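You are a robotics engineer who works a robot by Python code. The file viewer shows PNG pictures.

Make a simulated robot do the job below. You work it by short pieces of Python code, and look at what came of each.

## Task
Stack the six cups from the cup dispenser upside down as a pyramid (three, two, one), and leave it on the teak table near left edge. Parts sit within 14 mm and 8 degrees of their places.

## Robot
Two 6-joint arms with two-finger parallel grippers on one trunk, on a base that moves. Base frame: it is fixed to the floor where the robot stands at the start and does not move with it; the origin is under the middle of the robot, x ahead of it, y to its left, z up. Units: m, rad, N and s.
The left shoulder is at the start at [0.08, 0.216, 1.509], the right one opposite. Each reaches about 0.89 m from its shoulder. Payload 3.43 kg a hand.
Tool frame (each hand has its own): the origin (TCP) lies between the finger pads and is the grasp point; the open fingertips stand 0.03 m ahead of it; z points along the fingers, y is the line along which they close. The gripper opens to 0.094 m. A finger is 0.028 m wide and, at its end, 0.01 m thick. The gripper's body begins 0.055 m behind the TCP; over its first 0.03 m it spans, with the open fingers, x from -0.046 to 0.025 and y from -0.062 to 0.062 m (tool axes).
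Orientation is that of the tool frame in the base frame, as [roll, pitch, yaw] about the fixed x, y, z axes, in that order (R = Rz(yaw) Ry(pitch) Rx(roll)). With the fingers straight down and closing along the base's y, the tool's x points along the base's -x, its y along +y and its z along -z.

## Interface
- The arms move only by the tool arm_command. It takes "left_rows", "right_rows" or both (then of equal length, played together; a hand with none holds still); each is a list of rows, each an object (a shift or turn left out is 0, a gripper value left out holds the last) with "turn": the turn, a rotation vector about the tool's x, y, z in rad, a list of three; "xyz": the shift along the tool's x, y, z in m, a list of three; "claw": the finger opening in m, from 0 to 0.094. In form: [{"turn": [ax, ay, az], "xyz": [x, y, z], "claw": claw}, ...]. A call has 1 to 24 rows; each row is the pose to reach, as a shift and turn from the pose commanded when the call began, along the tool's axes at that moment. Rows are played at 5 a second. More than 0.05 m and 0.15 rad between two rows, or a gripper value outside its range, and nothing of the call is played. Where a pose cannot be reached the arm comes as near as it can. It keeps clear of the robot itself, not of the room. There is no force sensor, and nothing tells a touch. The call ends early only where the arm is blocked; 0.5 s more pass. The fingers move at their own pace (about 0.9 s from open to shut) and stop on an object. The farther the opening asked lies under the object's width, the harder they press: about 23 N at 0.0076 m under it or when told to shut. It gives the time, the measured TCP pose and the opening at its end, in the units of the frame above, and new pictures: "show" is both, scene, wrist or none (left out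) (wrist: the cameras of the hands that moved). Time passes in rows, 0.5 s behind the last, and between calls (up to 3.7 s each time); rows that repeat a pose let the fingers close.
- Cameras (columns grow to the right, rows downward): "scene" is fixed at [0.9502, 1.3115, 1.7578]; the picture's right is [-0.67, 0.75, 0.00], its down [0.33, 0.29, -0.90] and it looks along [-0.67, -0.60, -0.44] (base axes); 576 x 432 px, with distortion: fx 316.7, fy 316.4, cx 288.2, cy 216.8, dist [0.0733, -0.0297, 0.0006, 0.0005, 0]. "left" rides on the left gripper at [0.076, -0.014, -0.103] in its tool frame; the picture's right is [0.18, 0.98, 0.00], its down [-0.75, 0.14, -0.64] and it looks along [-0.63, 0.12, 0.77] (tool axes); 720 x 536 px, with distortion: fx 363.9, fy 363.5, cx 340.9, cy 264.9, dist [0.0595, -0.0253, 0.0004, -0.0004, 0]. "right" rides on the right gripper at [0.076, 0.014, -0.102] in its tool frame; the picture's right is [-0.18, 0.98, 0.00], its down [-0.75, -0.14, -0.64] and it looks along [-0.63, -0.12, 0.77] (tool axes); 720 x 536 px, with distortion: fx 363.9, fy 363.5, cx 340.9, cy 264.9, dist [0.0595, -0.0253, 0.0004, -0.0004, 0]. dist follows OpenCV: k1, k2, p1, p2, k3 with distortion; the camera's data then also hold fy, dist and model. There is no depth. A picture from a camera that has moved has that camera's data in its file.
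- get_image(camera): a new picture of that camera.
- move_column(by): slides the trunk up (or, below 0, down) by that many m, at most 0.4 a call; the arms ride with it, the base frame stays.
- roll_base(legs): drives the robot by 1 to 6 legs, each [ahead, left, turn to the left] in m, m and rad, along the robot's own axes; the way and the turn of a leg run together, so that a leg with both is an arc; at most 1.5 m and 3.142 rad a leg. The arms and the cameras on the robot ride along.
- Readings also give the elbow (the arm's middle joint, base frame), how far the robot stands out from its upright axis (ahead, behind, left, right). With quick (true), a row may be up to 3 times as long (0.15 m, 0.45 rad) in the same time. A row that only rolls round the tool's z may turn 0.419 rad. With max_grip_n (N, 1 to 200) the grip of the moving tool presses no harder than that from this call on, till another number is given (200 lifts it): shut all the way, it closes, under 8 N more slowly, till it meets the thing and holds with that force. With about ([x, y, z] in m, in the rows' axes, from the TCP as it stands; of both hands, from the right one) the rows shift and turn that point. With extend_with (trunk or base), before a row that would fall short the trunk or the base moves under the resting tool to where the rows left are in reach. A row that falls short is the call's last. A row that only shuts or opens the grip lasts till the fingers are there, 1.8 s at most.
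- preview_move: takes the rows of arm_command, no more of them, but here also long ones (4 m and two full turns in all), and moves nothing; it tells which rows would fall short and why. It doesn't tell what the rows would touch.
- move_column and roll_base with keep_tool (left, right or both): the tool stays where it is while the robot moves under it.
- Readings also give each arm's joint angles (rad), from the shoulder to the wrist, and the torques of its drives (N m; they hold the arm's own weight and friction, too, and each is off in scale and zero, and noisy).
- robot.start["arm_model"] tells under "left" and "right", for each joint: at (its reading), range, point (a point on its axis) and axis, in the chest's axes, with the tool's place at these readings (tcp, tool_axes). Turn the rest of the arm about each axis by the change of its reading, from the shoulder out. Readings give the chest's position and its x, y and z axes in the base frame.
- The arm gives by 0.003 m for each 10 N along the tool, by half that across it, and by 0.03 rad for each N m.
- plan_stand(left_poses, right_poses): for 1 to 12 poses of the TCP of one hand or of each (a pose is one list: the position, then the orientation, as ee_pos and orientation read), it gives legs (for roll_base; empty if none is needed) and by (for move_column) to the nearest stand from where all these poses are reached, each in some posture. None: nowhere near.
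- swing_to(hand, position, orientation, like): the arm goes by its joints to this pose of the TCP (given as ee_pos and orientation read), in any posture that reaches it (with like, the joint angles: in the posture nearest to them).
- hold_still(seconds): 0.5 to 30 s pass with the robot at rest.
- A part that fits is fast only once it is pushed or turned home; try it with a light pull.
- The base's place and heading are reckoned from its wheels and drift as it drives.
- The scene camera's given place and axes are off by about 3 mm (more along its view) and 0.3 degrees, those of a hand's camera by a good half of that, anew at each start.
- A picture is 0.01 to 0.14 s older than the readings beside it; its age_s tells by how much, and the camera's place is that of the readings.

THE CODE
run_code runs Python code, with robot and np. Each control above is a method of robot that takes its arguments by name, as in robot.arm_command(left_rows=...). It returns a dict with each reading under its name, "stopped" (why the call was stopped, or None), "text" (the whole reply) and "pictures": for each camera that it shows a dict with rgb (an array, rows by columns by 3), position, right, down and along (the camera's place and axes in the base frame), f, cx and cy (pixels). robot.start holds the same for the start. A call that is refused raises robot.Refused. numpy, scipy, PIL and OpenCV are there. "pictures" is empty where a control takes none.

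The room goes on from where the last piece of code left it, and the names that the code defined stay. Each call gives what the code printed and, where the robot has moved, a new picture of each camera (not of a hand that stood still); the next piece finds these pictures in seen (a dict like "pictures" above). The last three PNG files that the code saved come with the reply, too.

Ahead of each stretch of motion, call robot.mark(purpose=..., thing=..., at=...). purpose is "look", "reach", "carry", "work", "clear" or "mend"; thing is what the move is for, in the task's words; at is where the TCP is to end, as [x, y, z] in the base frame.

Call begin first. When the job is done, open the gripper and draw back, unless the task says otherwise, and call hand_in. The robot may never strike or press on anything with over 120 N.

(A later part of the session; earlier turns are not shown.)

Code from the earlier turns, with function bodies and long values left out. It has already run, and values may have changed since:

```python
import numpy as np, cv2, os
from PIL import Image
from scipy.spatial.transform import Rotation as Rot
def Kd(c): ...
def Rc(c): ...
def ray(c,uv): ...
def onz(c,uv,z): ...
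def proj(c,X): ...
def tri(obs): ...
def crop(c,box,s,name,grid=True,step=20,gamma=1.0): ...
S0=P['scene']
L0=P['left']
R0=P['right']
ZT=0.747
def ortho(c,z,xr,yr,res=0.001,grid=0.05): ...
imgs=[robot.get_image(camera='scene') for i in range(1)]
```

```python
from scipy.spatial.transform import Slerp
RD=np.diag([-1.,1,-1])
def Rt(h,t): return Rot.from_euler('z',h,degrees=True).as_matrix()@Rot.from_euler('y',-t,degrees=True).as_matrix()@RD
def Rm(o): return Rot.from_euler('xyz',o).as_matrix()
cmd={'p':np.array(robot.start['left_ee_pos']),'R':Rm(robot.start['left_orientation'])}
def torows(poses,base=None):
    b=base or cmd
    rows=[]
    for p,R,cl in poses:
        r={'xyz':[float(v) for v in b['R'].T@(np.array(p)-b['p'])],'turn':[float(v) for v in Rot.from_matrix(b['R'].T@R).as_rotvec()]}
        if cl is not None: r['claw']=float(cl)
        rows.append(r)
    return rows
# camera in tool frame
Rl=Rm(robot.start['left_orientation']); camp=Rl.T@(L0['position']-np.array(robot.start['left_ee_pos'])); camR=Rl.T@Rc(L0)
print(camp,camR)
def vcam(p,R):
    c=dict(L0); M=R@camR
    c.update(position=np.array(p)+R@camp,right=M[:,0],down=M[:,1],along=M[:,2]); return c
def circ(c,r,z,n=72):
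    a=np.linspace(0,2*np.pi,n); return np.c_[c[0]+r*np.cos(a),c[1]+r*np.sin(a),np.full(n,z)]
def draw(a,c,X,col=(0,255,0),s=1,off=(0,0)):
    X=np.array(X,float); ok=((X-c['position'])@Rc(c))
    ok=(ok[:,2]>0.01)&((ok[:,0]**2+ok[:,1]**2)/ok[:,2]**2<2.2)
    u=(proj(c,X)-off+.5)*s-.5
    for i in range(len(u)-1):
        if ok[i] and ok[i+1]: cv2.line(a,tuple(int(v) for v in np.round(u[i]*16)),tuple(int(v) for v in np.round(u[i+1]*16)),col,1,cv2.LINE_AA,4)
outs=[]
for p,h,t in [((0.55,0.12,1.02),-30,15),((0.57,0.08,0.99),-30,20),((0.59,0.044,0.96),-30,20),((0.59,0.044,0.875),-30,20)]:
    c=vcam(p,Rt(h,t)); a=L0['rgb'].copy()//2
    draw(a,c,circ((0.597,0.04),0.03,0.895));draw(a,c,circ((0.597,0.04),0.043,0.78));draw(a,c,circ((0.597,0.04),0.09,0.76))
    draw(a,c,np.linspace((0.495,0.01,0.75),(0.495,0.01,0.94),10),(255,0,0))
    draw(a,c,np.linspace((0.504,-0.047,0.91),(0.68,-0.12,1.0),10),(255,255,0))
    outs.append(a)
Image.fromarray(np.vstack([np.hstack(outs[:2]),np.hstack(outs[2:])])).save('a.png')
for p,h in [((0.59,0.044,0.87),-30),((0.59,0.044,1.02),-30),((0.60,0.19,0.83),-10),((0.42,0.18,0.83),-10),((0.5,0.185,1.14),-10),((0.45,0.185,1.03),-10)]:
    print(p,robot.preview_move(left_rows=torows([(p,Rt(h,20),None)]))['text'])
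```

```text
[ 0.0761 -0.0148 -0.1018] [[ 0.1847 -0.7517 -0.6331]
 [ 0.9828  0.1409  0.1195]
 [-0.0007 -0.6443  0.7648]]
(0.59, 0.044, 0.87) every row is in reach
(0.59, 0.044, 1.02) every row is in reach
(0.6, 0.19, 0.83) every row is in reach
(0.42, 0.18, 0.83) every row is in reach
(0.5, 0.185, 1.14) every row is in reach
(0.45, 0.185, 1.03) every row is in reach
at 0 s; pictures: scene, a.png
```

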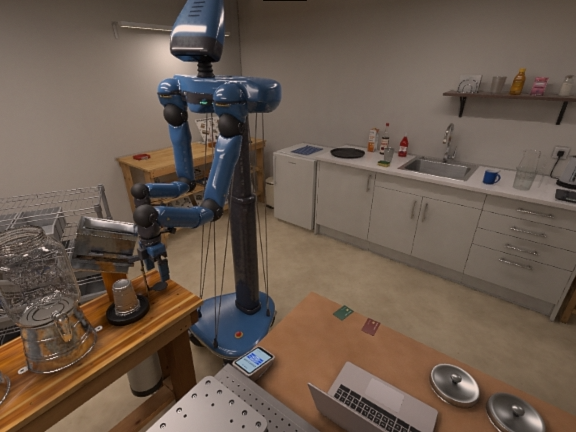

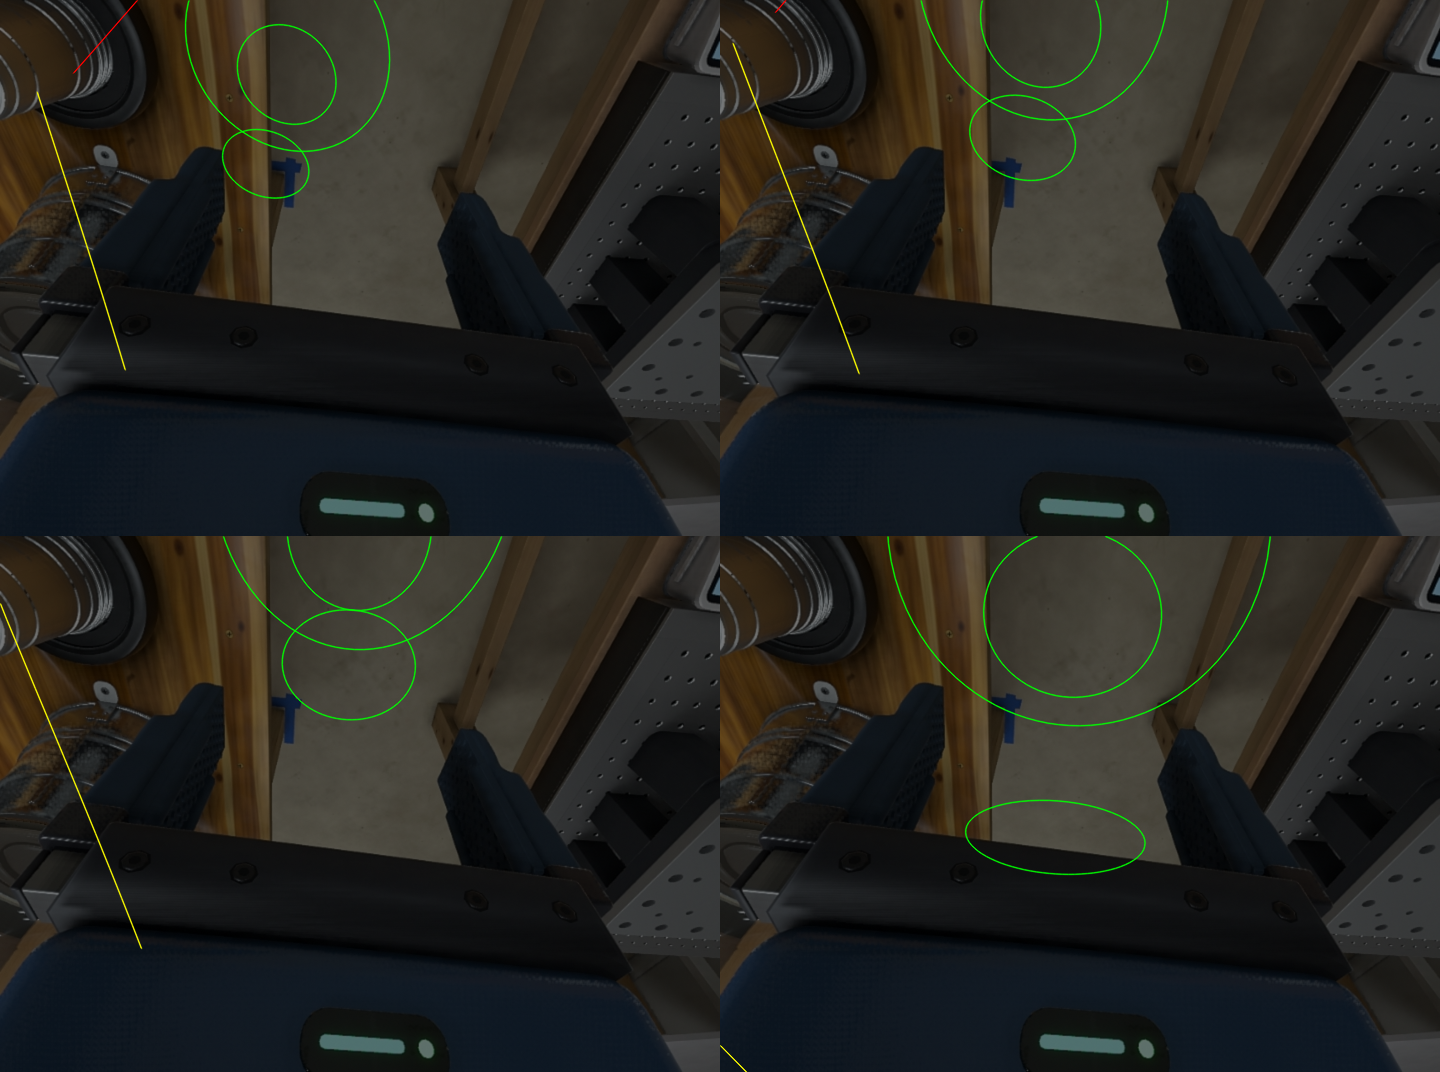

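```python
def path(pts,Rend=None,vmax=0.04,acc=0.015,blend=0.03,claw=None,rspan=(0,1),start=None,vend=0.0):
    """rounded polyline from the commanded pose; steps in m per row"""
    st=start or cmd
    W=[np.array(st['p'],float)]+[np.array(p,float) for p in pts]
    Q=[W[0]]
    for i in range(1,len(W)-1):
        a,b,c=W[i-1],W[i],W[i+1]
        bl=blend[i-1] if np.ndim(blend) else blend
        d1=min(bl,np.linalg.norm(b-a)*(0.5 if i>1 else 0.95));d2=min(bl,np.linalg.norm(c-b)*(0.5 if i<len(W)-2 else 0.95))
        p0=b+(a-b)/np.linalg.norm(a-b)*d1;p2=b+(c-b)/np.linalg.norm(c-b)*d2
        for u in np.linspace(0,1,15): Q.append((1-u)**2*p0+2*u*(1-u)*b+u*u*p2)
    Q.append(W[-1]);Q=np.array(Q)
    s=np.r_[0,np.cumsum(np.linalg.norm(np.diff(Q,axis=0),axis=1))];L=s[-1]
    ss=np.linspace(0,L,2001);sm=(ss[1:]+ss[:-1])/2
    a0,a1=(acc if np.ndim(acc) else (acc,acc))
    v=np.minimum(vmax,np.minimum(np.sqrt(2*a0*sm),np.sqrt(vend**2+2*a1*(L-sm))))
    T=np.r_[0,np.cumsum(np.diff(ss)/v)];n=int(np.ceil(T[-1]))
    sk=np.interp(np.linspace(0,T[-1],n+1)[1:],T,ss)
    Rend=st['R'] if Rend is None else Rend
    sl=Slerp([0,1],Rot.from_matrix([st['R'],Rend]))
    out=[]
    for x in sk:
        u=np.clip((x/L-rspan[0])/(rspan[1]-rspan[0]),0,1)
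        out.append((np.array([np.interp(x,s,Q[:,k]) for k in range(3)]),sl(u).as_matrix(),claw))
    return out
def go(poses,show='both',**kw):
    r=robot.arm_command(left_rows=torows(poses),show=show,**kw)
    cmd['p']=np.array(poses[-1][0]);cmd['R']=poses[-1][1]
    e=Rot.from_matrix(Rm(r['left_orientation'])@cmd['R'].T).as_rotvec()
    print('n',len(poses),'stopped',r['stopped'],'t',r['clock'],'pos',r['left_ee_pos'],'err mm',np.round((np.array(r['left_ee_pos'])-cmd['p'])*1e3,1),'rot deg',np.round(np.degrees(e),2),'w',r['left_width'],'chest',r['chest position'])
    if r['stopped'] or 'short' in r['text']: print(r['text'])
    return r
robot.mark(purpose='reach',thing='top cup in the cup dispenser',at=[0.55,0.12,1.02])
r1=go(path([(0.55,0.12,1.02)],Rt(-32,16)))
print(r1['text'])
L1=r1['pictures']['left'];S1=r1['pictures']['scene']
crop(L1,(0,0,460,320),3,'a.png',gamma=0.8)
```

```text
n 8 stopped None t 2.0 pos [0.5484, 0.1201, 1.0201] err mm [-1.6  0.1  0.1] rot deg [-0.07  0.06  0.2 ] w 0.094 chest [0.0002, 0.0, 1.5077]
clock: 2.0
left_ee_pos: [0.5484, 0.1201, 1.0201]
left_orientation: [-3.14, 0.279, 2.587]
left_width: 0.094
left_joint angles: [-0.155, 0.208, 0.0, 1.655, 0.106, -1.604, -0.384]
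left_joint torques: [0.36, 12.84, -0.99, 7.18, 0.14, 0.38, 0.06]
left_elbow: [0.1899, 0.2, 1.1623]
right_ee_pos: [0.3729, -0.1123, 1.0077]
right_orientation: [3.141, 0.0, -3.141]
right_width: 0.0941
right_joint angles: [-0.339, -0.106, 0.0, 2.007, 0.0, -1.901, 0.337]
right_joint torques: [0.18, 6.95, 0.15, 6.84, 0.04, -0.02, 0.04]
right_elbow: [0.0803, -0.2163, 1.1421]
left joints allow a turn about the tool's z of: [2.618, -3.316]
trunk travel left (down, up): [-0.84, 0.0]
robot x, y, heading: [-0.0002, 0.0014, 0.001]
stands out: [0.596, 0.332, 0.307, 0.307]
chest position: [0.0002, 0.0, 1.5077]
chest axes: [[1.0, 0.0, -0.0001], [0.0, 1.0, -0.0001], [0.0001, 0.0001, 1.0]]
at 2 s; pictures: scene, left, a.png
```

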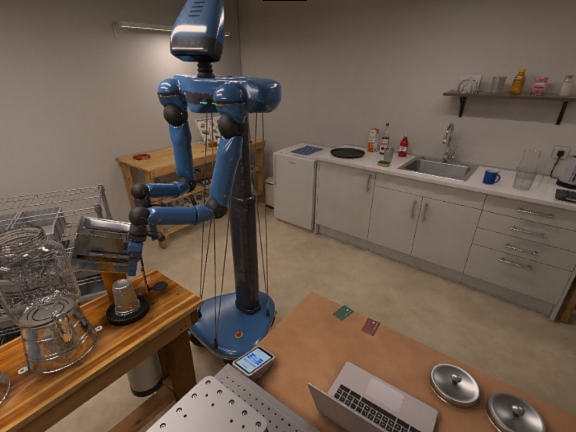

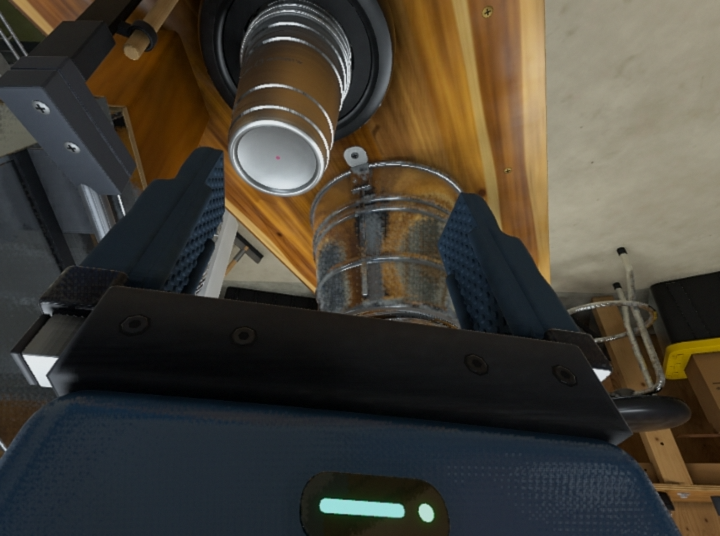

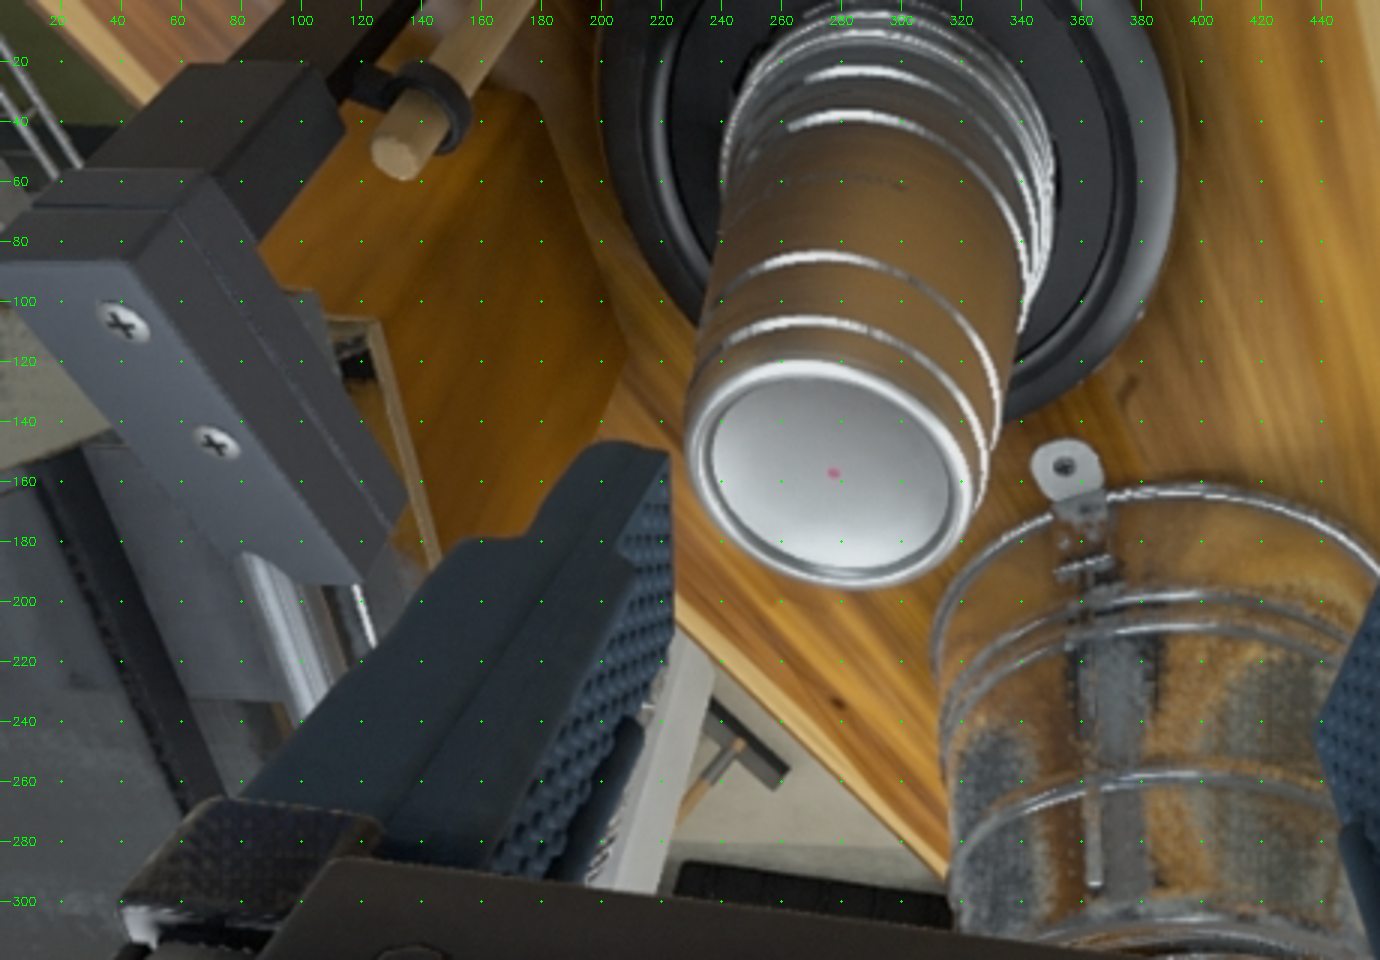

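```python
crop(S1,(60,190,210,340),9,'a.png',step=10,gamma=0.7)
crop(L1,(200,0,400,210),6,'b.png',step=10,gamma=0.8)
print('tab',tri([(L0,(104,154)),(L1,(354.2,154.7))]))
print('screw',tri([(L0,(228.6,97.3)),(L1,(487.5,12.5))]))
print('screw2',tri([(L0,(239.3,228.8)),(L1,(508,171))]))
print('cup top',tri([(S0,(121,283.5)),(L1,(277,157))]))
print('rod top',tri([(S0,(140.5,258)),(L1,(131.5,50.5))]))
```

```text
tab (array([0.719 , 0.0543, 0.7435]), [array([-0.2,  0.2]), array([ 0.1, -0.3])])
screw (array([0.6204, 0.2071, 0.7441]), [array([-0.2,  0.5]), array([ 0.2, -1. ])])
screw2 (array([0.8002, 0.2199, 0.7466]), [array([-0.3,  0.4]), array([ 0.2, -0.6])])
cup top (array([0.5948, 0.0448, 0.8943]), [array([0.8, 0.5]), array([-1.8,  5. ])])
rod top (array([0.4936, 0.0574, 0.9745]), [array([2.6, 1.1]), array([-4.4, 35.8])])
at 2 s; pictures: a.png, b.png
```

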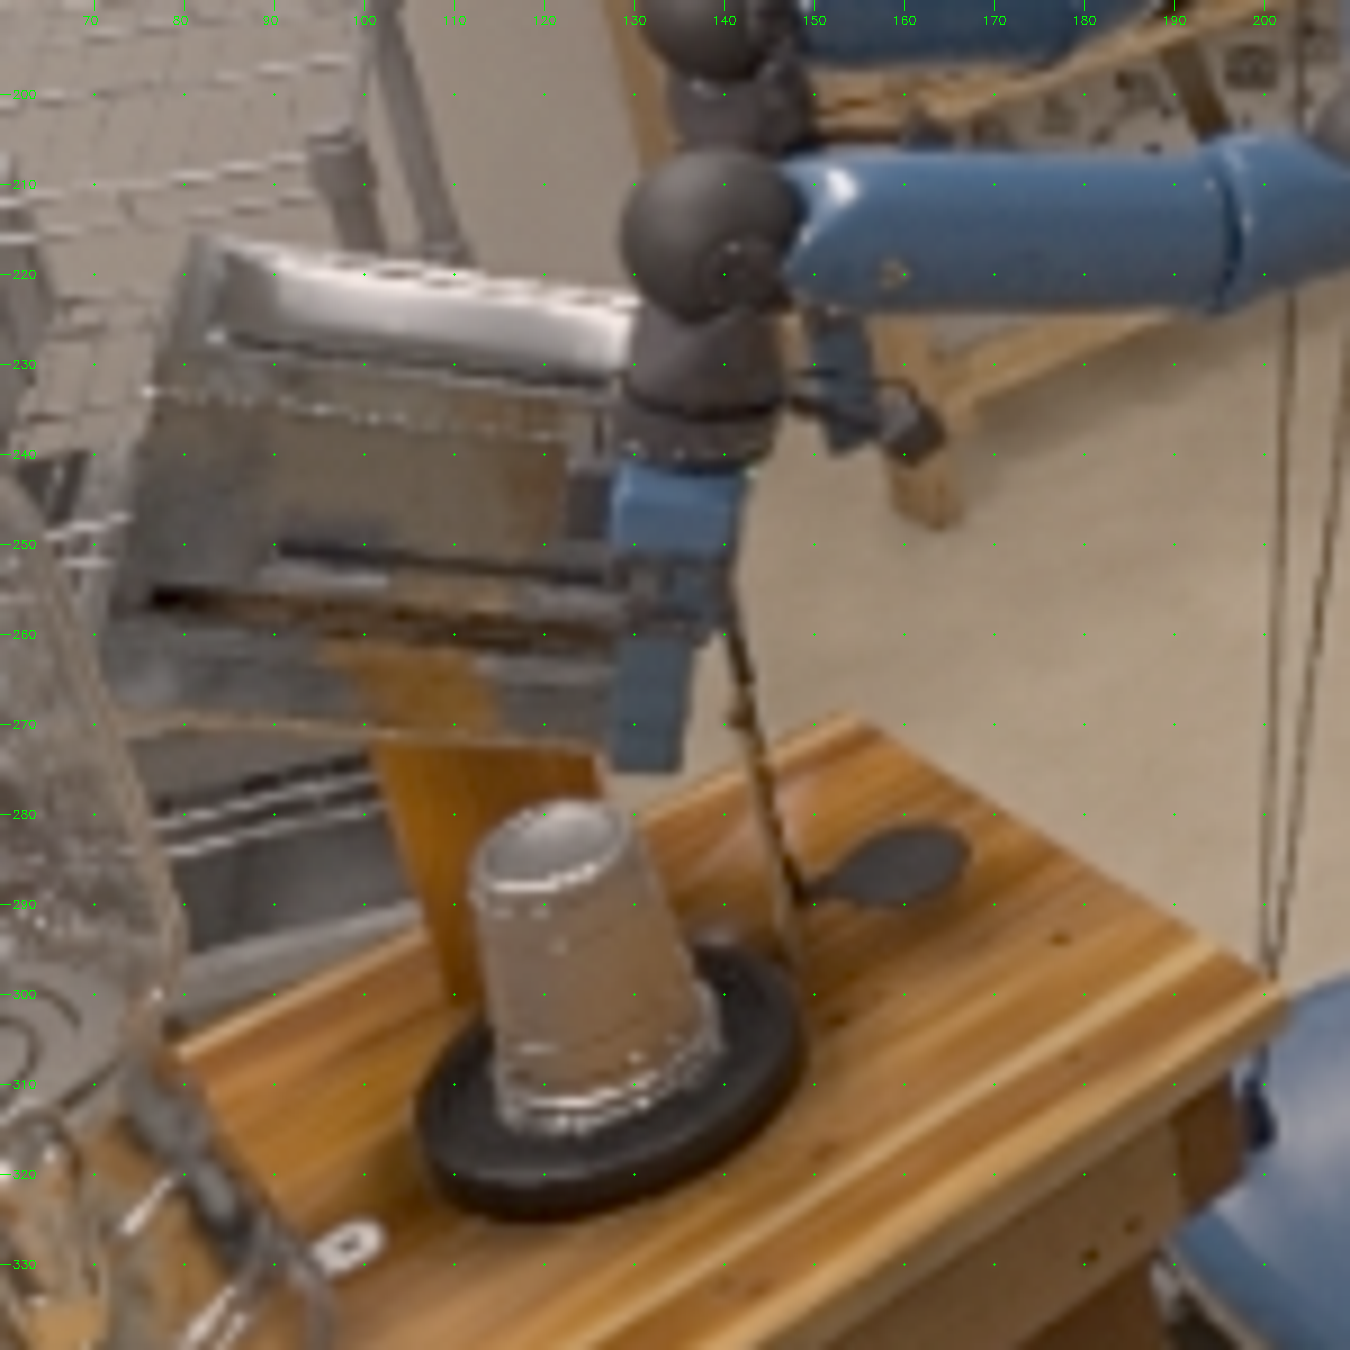

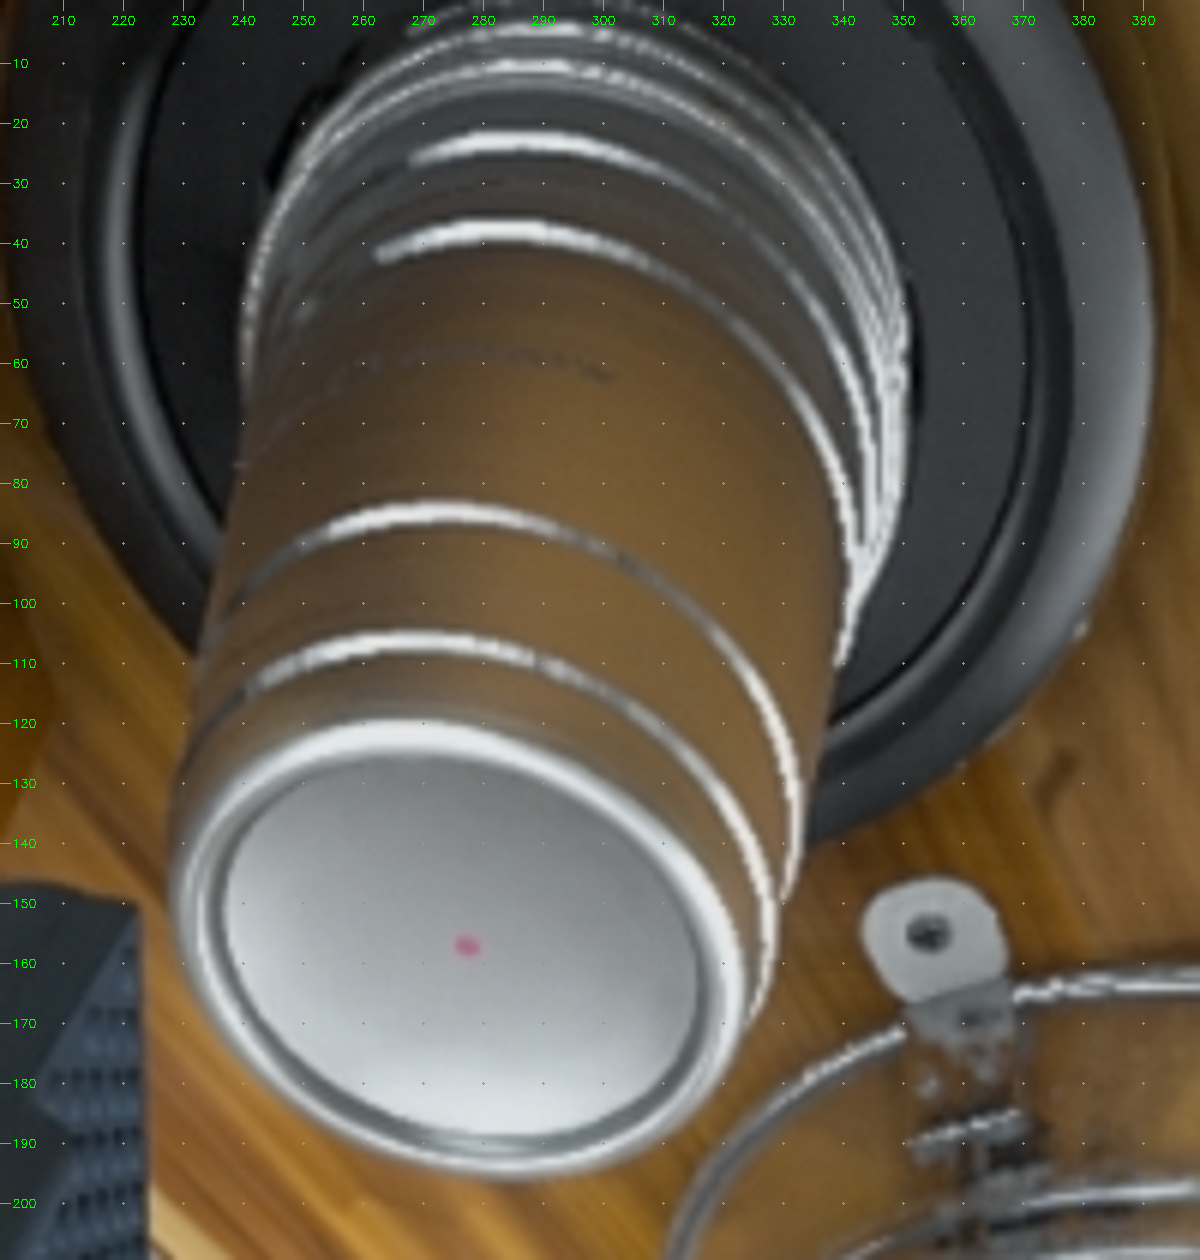

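```python
for s in [(141.5,266),(141.5,264),(142,268)]:
    print('rod top',s,tri([(S0,s),(L1,(131.5,50.5))]))
print('ring',tri([(S0,(142,269.3)),(L1,(139,36))]))
for uv in [(103,21),(66,21),(44,87),(72,58),(120,194),(135,165),(114,43)]:
    print(uv,[np.round(onz(L1,uv,z),3) for z in (0.92,0.94,0.96)],[np.round(proj(S0,onz(L1,uv,z)),1) for z in (0.92,0.94,0.96)])
from scipy.optimize import least_squares
def fitc(obs,x0,fixz=None,fixxy=None):
    def unpack(x):
        x=x.copy()
        if fixz is not None: x[2]=fixz
        if fixxy is not None: x[:2]=fixxy
        return x
    def res(x):
        x=unpack(x);o=[]
        for c,uv in obs:
            Pp=proj(c,circ(x[:2],x[3],x[2],1440))
            C=proj(c,x[:3])
            for q in np.array(uv,float):
                d=np.linalg.norm(Pp-q,axis=1);i=d.argmin()
                t=Pp[(i+1)%1439]-Pp[(i-1)%1439];n=np.array([-t[1],t[0]])/np.linalg.norm(t)
                o.append(n@(q-Pp[i]))
        return np.array(o)
    s=least_squares(res,np.array(x0,float),x_scale=1e-3,diff_step=1e-4)
    return unpack(s.x),np.sqrt(np.mean(s.fun**2))
def B(pts): return [(200+x/6-.5,y/6-.5) for x,y in pts]
def A0(pts): return [(x/4-.5,y/4-.5) for x,y in pts]
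rib2=[(L1,B([(330,527),(380,515),(440,511),(500,517),(560,535),(650,585),(720,655),(770,730),(792,800),(790,880),(240,595)])),(L0,A0([(2,115),(45,152),(100,215),(135,280),(150,350),(143,405),(110,440)]))]
rib1=[(L1,B([(260,680),(320,650),(400,640),(480,648),(560,672),(640,715),(710,780),(755,850),(770,930),(755,1010)])),(L0,A0([(2,228),(35,280),(60,335),(70,390),(62,440),(35,468)]))]
rib3=[(L1,B([(385,250),(440,234),(500,230),(570,238),(650,265),(740,325),(800,400),(840,490),(853,570)])),(L0,A0([(105,3),(180,55),(245,120),(290,195),(315,280),(312,340),(285,378)]))]
rib4=[(L1,B([(420,156),(470,143),(530,140),(600,152),(720,208),(800,290),(850,380),(870,480)])),(L0,A0([(185,2),(250,50),(305,115),(345,190),(368,270),(360,335),(325,375)]))]
for n,o,z in [('rib1',rib1,.88),('rib2',rib2,.86),('rib3',rib3,.81),('rib4',rib4,.80)]:
    print(n,fitc(o,[0.597,0.04,z,0.035]))
```

```text
rod top (141.5, 266) (array([0.497 , 0.0331, 0.9283]), [array([0.3, 0.1]), array([-0.5,  3.2])])
rod top (141.5, 264) (array([0.4957, 0.0398, 0.9403]), [array([0.8, 0.3]), array([-1.3,  9. ])])
rod top (142, 268) (array([0.4975, 0.0277, 0.917 ]), [array([-0.4, -0.2]), array([ 0.6, -4. ])])
ring (array([0.4972, 0.0285, 0.909 ]), [array([0.1, 0. ]), array([-0.1,  1.2])])
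(103, 21) [array([0.484, 0.026, 0.92 ]), array([0.481, 0.041, 0.94 ]), array([0.478, 0.057, 0.96 ])] [array([144.3, 265.9]), array([145.8, 263.1]), array([147.3, 260.3])]
(66, 21) [array([0.479, 0.01 , 0.92 ]), array([0.476, 0.027, 0.94 ]), array([0.473, 0.044, 0.96 ])] [array([143.8, 264. ]), array([145.3, 261.4]), array([146.9, 258.9])]
(44, 87) [array([ 0.496, -0.03 ,  0.92 ]), array([ 0.492, -0.009,  0.94 ]), array([0.487, 0.013, 0.96 ])] [array([135.6, 262.3]), array([138., 260.]), array([140.4, 257.6])]
(72, 58) [array([ 0.491, -0.002,  0.92 ]), array([0.487, 0.016, 0.94 ]), array([0.483, 0.034, 0.96 ])] [array([139.7, 264.1]), array([141.7, 261.6]), array([143.7, 259. ])]
(120, 194) [array([ 0.567, -0.058,  0.92 ]), array([ 0.555, -0.033,  0.94 ]), array([ 0.542, -0.009,  0.96 ])] [array([116.7, 266.9]), array([121., 264.]), array([125.5, 261.1])]
(135, 165) [array([ 0.551, -0.027,  0.92 ]), array([ 0.54 , -0.006,  0.94 ]), array([0.53 , 0.016, 0.96 ])] [array([123.6, 267.9]), array([127.3, 264.9]), array([131. , 261.9])]
(114, 43) [array([0.493, 0.023, 0.92 ]), array([0.489, 0.039, 0.94 ]), array([0.484, 0.054, 0.96 ])] [array([142. , 266.4]), array([143.8, 263.6]), array([145.5, 260.7])]
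rib1 (array([0.5966, 0.0445, 0.8809, 0.0357]), np.float64(0.484398611817789))
rib2 (array([0.5972, 0.0433, 0.8572, 0.0374]), np.float64(0.9260519992727653))
rib3 (array([0.5962, 0.0442, 0.8051, 0.0421]), np.float64(0.48578834215217476))
rib4 (array([0.597 , 0.0434, 0.7852, 0.0444]), np.float64(0.3207844559127172))
at 2 s; pictures: none, as the robot has not moved
```

```python
AX=np.array([0.5967,0.0438])
top_in=[(L1,B([(225,900),(250,820),(320,770),(410,756),(520,772),(620,830),(680,900),(697,980),(675,1060),(600,1118),(510,1133),(400,1112),(300,1050),(240,970)]))]
top_out=[(L1,B([(195,900),(230,805),(310,750),(410,735),(530,752),(640,815),(710,900),(735,985),(705,1080),(620,1148),(510,1165),(390,1143),(280,1075),(215,985)]))]
print('in',fitc(top_in,[*AX,.895,.03],fixxy=AX),fitc(top_in,[*AX,.895,.03]))
print('out',fitc(top_out,[*AX,.895,.03],fixxy=AX))
rim1=[(L1,B([(247,340),(262,250),(310,165),(380,105),(460,74),(535,66),(620,76),(720,122),(800,200),(860,300),(888,400)]))]
rim2=[(L1,B([(380,75),(460,40),(540,29),(620,38),(720,85),(800,160)]))]
print('rim1',fitc(rim1,[*AX,.77,.047],fixxy=AX)); 
print('rim2',fitc(rim2,[*AX,.77,.047],fixxy=AX))
print('dot',[onz(L1,(277,156.7),z) for z in (.89,.895,.9)])
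n=np.array([0.38,0.925,0]);p0=np.array([0.5376,-0.0407,0])
for uv in [(76,233),(135,239.5),(72,257),(132,262),(82,216),(136,224)]:
    v=ray(S0,uv);t=(p0-S0['position'])@n/(v@n);print(uv,S0['position']+t*v)
outs=[]
for p,h,t in [((0.58,0.07,0.99),-40,16),((0.59,0.05,0.98),-40,16),((0.575,0.075,0.98),-35,10),((0.59,0.05,0.96),-40,16)]:
    c=vcam(p,Rt(h,t)); a=L0['rgb'].copy()//2
    draw(a,c,circ(AX,0.033,0.897));draw(a,c,circ(AX,0.047,0.775))
    draw(a,c,np.linspace((0.497,0.031,0.75),(0.497,0.031,0.922),10),(255,0,0))
    draw(a,c,np.linspace((0.493,0.023,0.92),(0.537,0,0.945),10),(255,255,0))
    draw(a,c,np.linspace((0.485,0.0,0.93),(0.53,-0.02,0.955),10),(255,255,0))
    outs.append(a)
Image.fromarray(np.vstack([np.hstack(outs[:2]),np.hstack(outs[2:])])).save('a.png')
crop(L1,(0,0,200,300),4.5,'b.png',step=10,gamma=0.6)
```

```text
in (array([0.5967, 0.0438, 0.889 , 0.0279]), np.float64(0.4887367035055888)) (array([ 1.1779, -0.4364,  0.0312,  0.1429]), np.float64(0.3180765861317363))
out (array([0.5967, 0.0438, 0.8907, 0.0317]), np.float64(1.038129314587269))
rim1 (array([0.5967, 0.0438, 0.7734, 0.0475]), np.float64(0.5090875795555393))
rim2 (array([0.5967, 0.0438, 0.7635, 0.0478]), np.float64(0.39459138389963055))
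dot [array([0.5941, 0.0459, 0.89  ]), array([0.5907, 0.0487, 0.895 ]), array([0.5874, 0.0515, 0.9   ])]
(76, 233) [ 0.6635 -0.0924  1.1208]
(135, 239.5) [ 0.4806 -0.0173  1.0389]
(72, 257) [ 0.6997 -0.1073  1.0173]
(132, 262) [ 0.5109 -0.0298  0.9295]
(82, 216) [ 0.6293 -0.0784  1.1894]
(136, 224) [ 0.464  -0.0105  1.1123]
at 2 s; pictures: a.png, b.png
```

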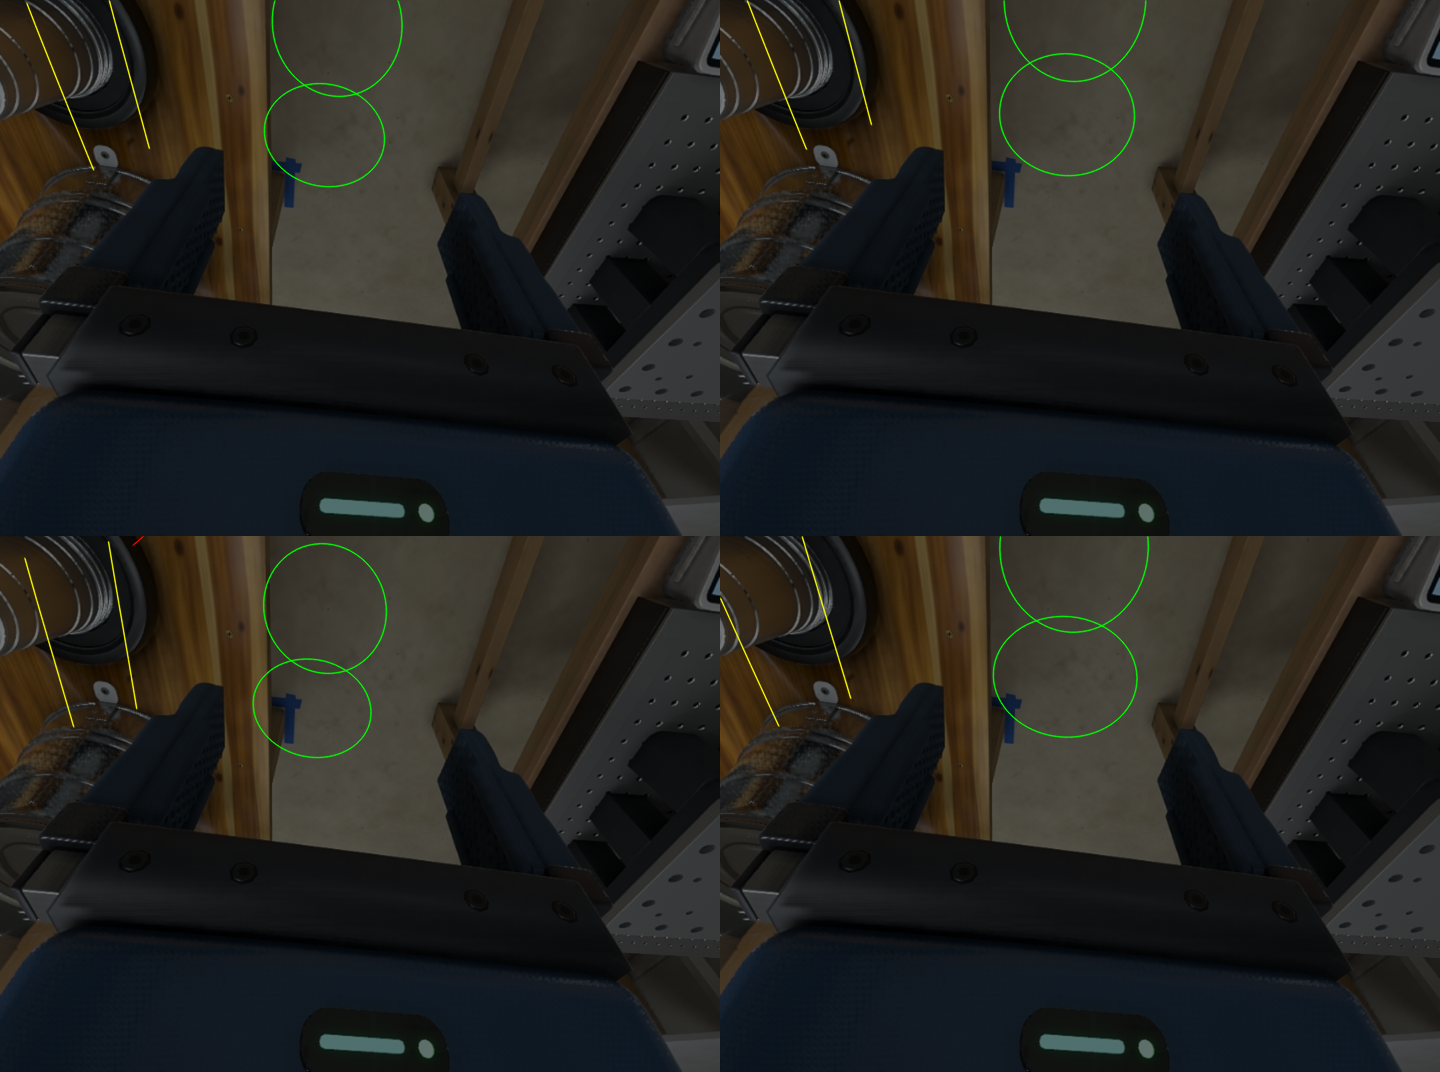

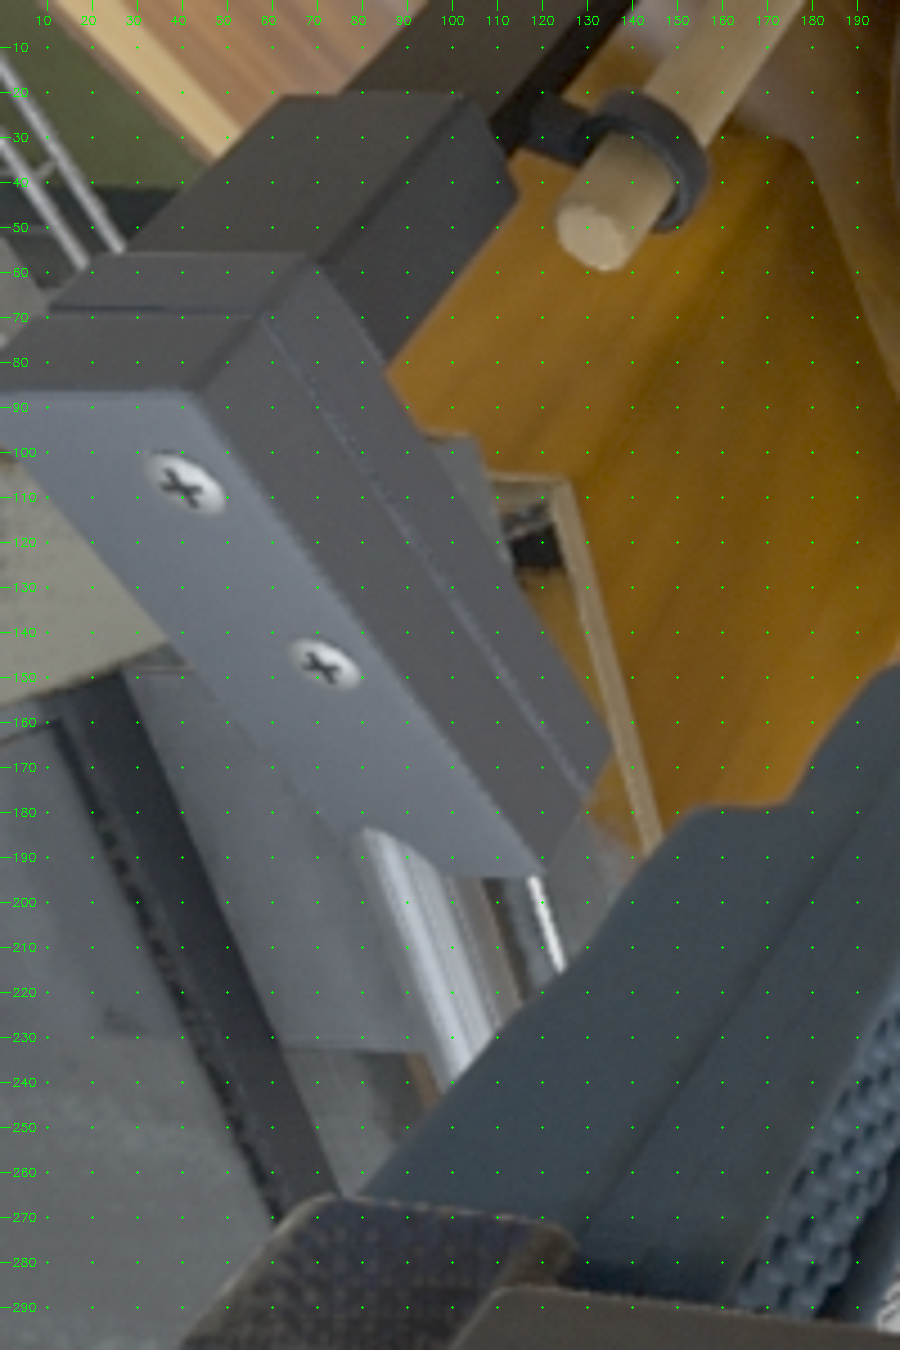

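```python
H=-33;TI=20;RG=Rt(H,TI)
def fw(h): return np.array([np.cos(np.radians(h)),np.sin(np.radians(h))])
OFF=0.007
g=np.r_[AX-OFF*fw(H),0.879]
robot.mark(purpose='reach',thing='top cup in the cup dispenser',at=[float(v) for v in g])
r2=go(path([(g[0],g[1]+0.004,0.985),(g[0],g[1],0.945)],RG,claw=0.09,vmax=0.035,acc=0.012,rspan=(0,0.8)))
L2=r2['pictures']['left'];S2=r2['pictures']['scene']
def ov(c,curves,box,s,name,gamma=0.8):
    rgb=(255*(c['rgb']/255.)**gamma).astype(np.uint8)
    a=np.array(Image.fromarray(rgb).crop(box).resize((int((box[2]-box[0])*s),int((box[3]-box[1])*s)),Image.BICUBIC))
    for X in curves: draw(a,c,X,(0,255,0),s,np.array(box[:2]))
    Image.fromarray(a).save(name)
ov(L2,[circ(AX,0.0279,0.889),circ(AX,0.0475,0.7734)],(0,0,500,300),3,'a.png')
crop(S2,(60,190,210,340),7,'b.png',step=10,gamma=0.7)
```

```text
n 7 stopped None t 4.0 pos [0.5896, 0.0484, 0.9443] err mm [-1.2  0.8 -0.7] rot deg [-0.16  0.11 -0.34] w 0.09 chest [0.0005, -0.0003, 1.5077]
at 4 s; pictures: scene, left, a.png, b.png
```

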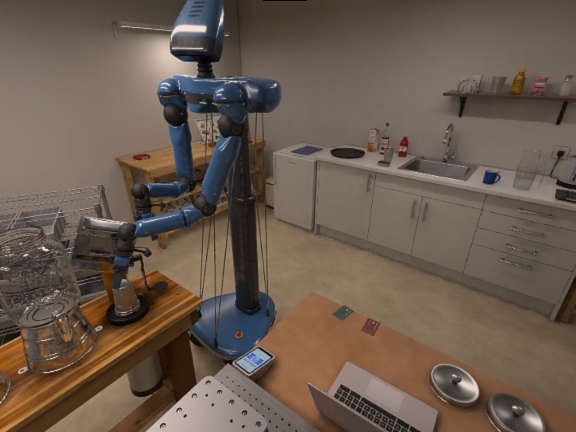

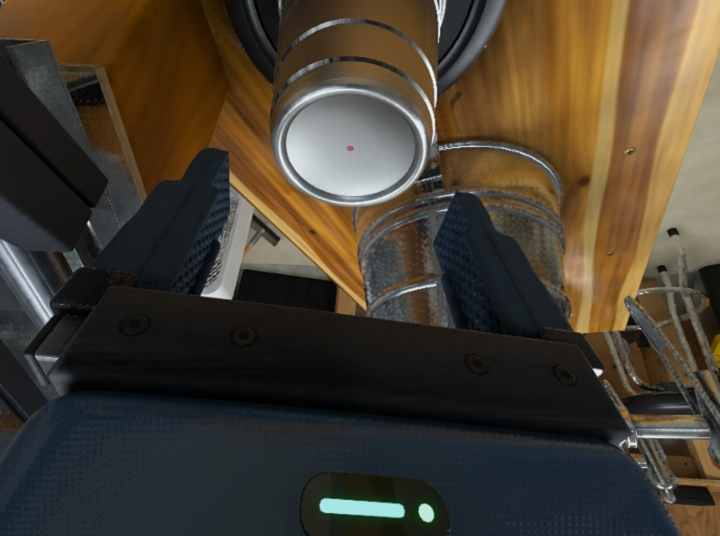

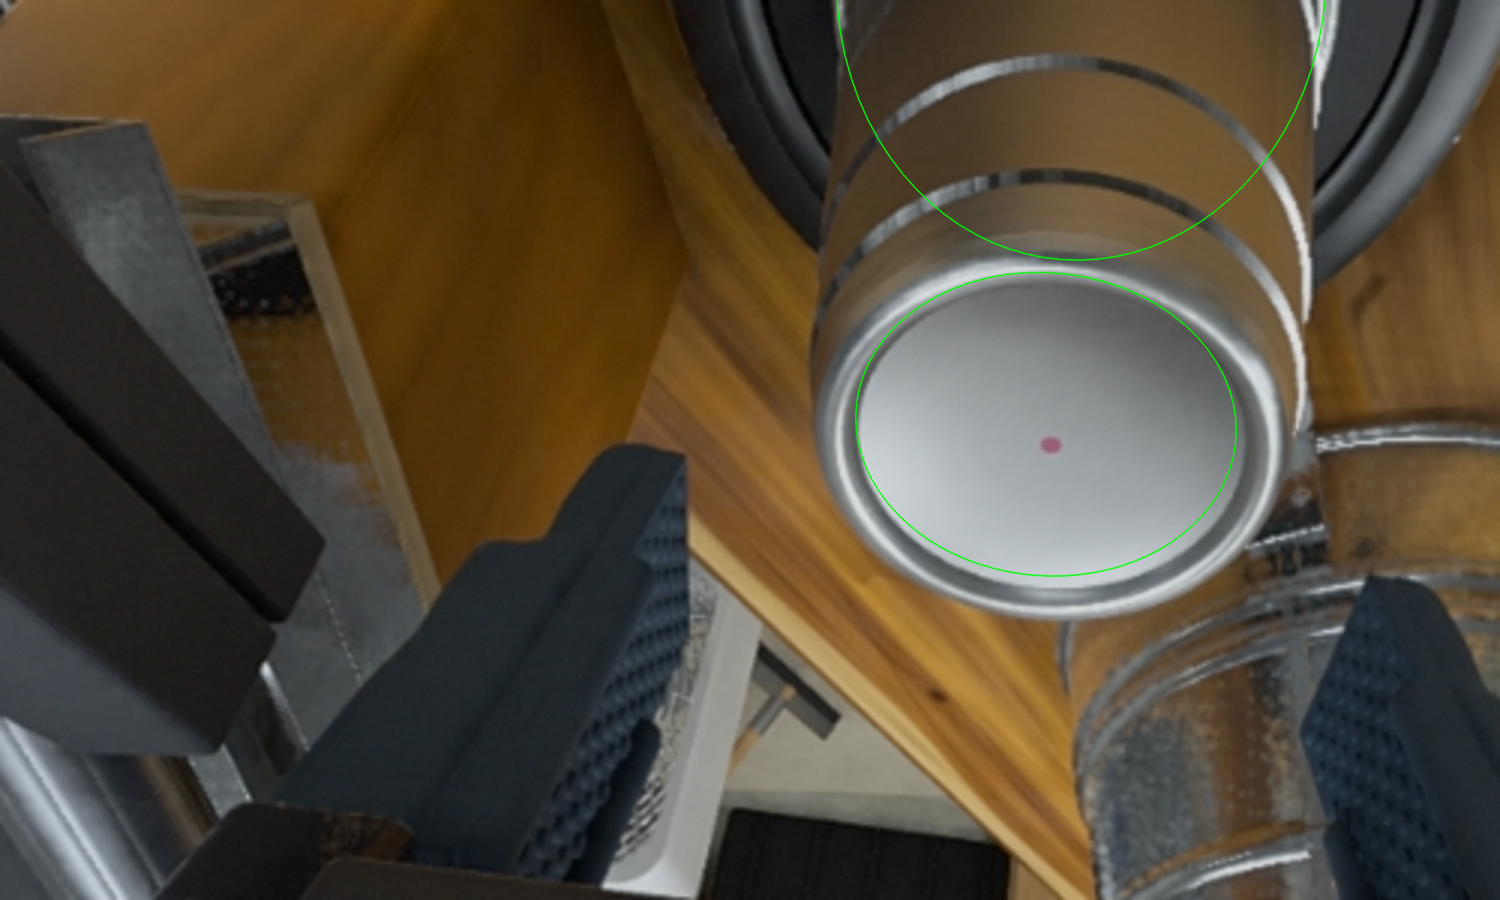

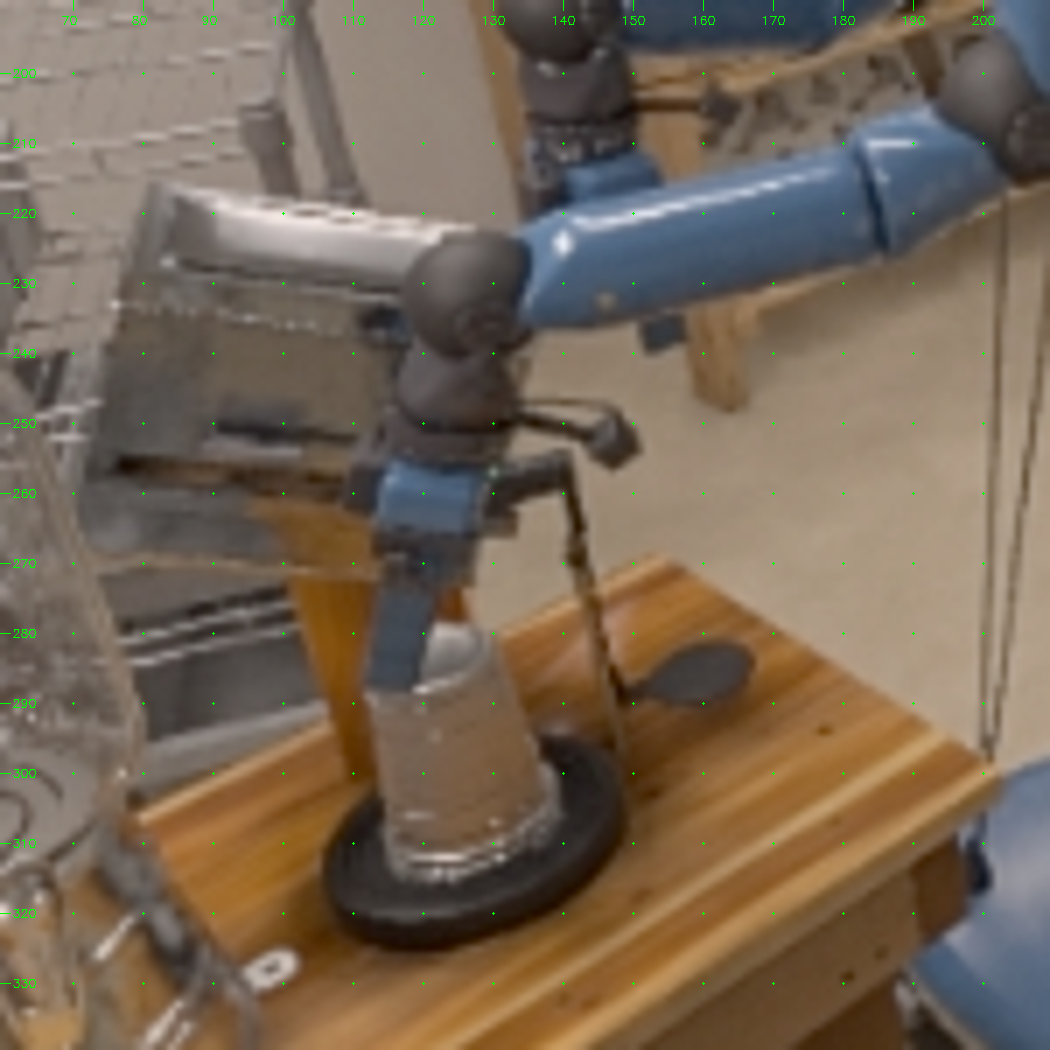

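```python
def A3(pts): return [(x/3-.5,y/3-.5) for x,y in pts]
def B45(pts): return [(x/4.5-.5,y/4.5-.5) for x,y in pts]
print('dot',tri([(L1,(277.2,157)),(L2,A3([(1051,445)])[0])]))
for a,b in [((546,877),(213,754)),((612,745),(325,545)),((568,482),(310,200)),((470,436),(147,122))]:
    X,e=tri([(L1,B45([a])[0]),(L2,A3([b])[0])]);d=X[:2]-AX
    print(X,e,'f,l',d@fw(H),d@fw(H+90))
print('screw2',tri([(L0,(239.3,228.8)),(L1,(508,171)),(L2,(629,152))]))
print('knot',tri([(L1,(279,233.5)),(L2,A3([(937,695)])[0])]))
top_out2=[(L2,A3([(836,420),(870,335),(950,283),(1040,268),(1140,288),(1230,345),(1272,420),(1265,500),(1200,575),(1080,610),(960,592),(870,520)]))]
print('top',fitc(top_out+top_out2,[*AX,.891,.03]))
rib1b=[(L2,A3([(870,242),(930,200),(1040,177),(1140,193),(1230,243),(1285,320)]))]
rib2b=[(L2,A3([(900,115),(970,75),(1050,61),(1140,75),(1230,125),(1285,195),(1305,270)]))]
print('rib1',fitc(rib1+rib1b,[*AX,.88,.035]));print('rib2',fitc(rib2+rib2b,[*AX,.857,.037]))
ims=[ortho(c,0.746,(0.32,0.82),(-0.05,0.3),res=0.0007,grid=0.05) for c in (L0,L1,R0)]
Image.fromarray(np.hstack(ims)).save('a.png')
```

```text
dot (array([0.5939, 0.0463, 0.8916]), [array([-0.2,  0.8]), array([ 0.4, -1.4])])
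[0.5312 0.0133 0.9776] [array([-0.5, -0.4]), array([1.3, 0.7])] f,l -0.03830596834571598 -0.061298290269643396
[0.5306 0.0141 0.9584] [array([0.1, 0.1]), array([-0.3, -0.2])] f,l -0.039287928170891544 -0.06090427275445851
[ 0.534  -0.0367  0.8781] [array([-0.2,  0.6]), array([ 0.2, -1. ])] f,l -0.00876517925630843 -0.10171662118556676
[ 0.513  -0.0121  0.9125] [array([-0.1,  0.4]), array([ 0.2, -0.8])] f,l -0.039739378705575576 -0.09240176815347324
screw2 (array([0.8011, 0.2196, 0.7466]), [array([-0.6,  0.9]), array([-0.1,  0. ]), array([ 1. , -1.8])])
knot (array([ 0.8141, -0.1018,  0.7516]), [array([-0.5,  0.4]), array([ 0.6, -0.5])])
top (array([0.5967, 0.0454, 0.8935, 0.0314]), np.float64(1.242277561904536))
rib1 (array([0.5972, 0.0443, 0.8806, 0.0356]), np.float64(0.7277435527984727))
rib2 (array([0.5966, 0.0447, 0.8598, 0.0374]), np.float64(1.061284669514214))
at 4 s; pictures: a.png
```

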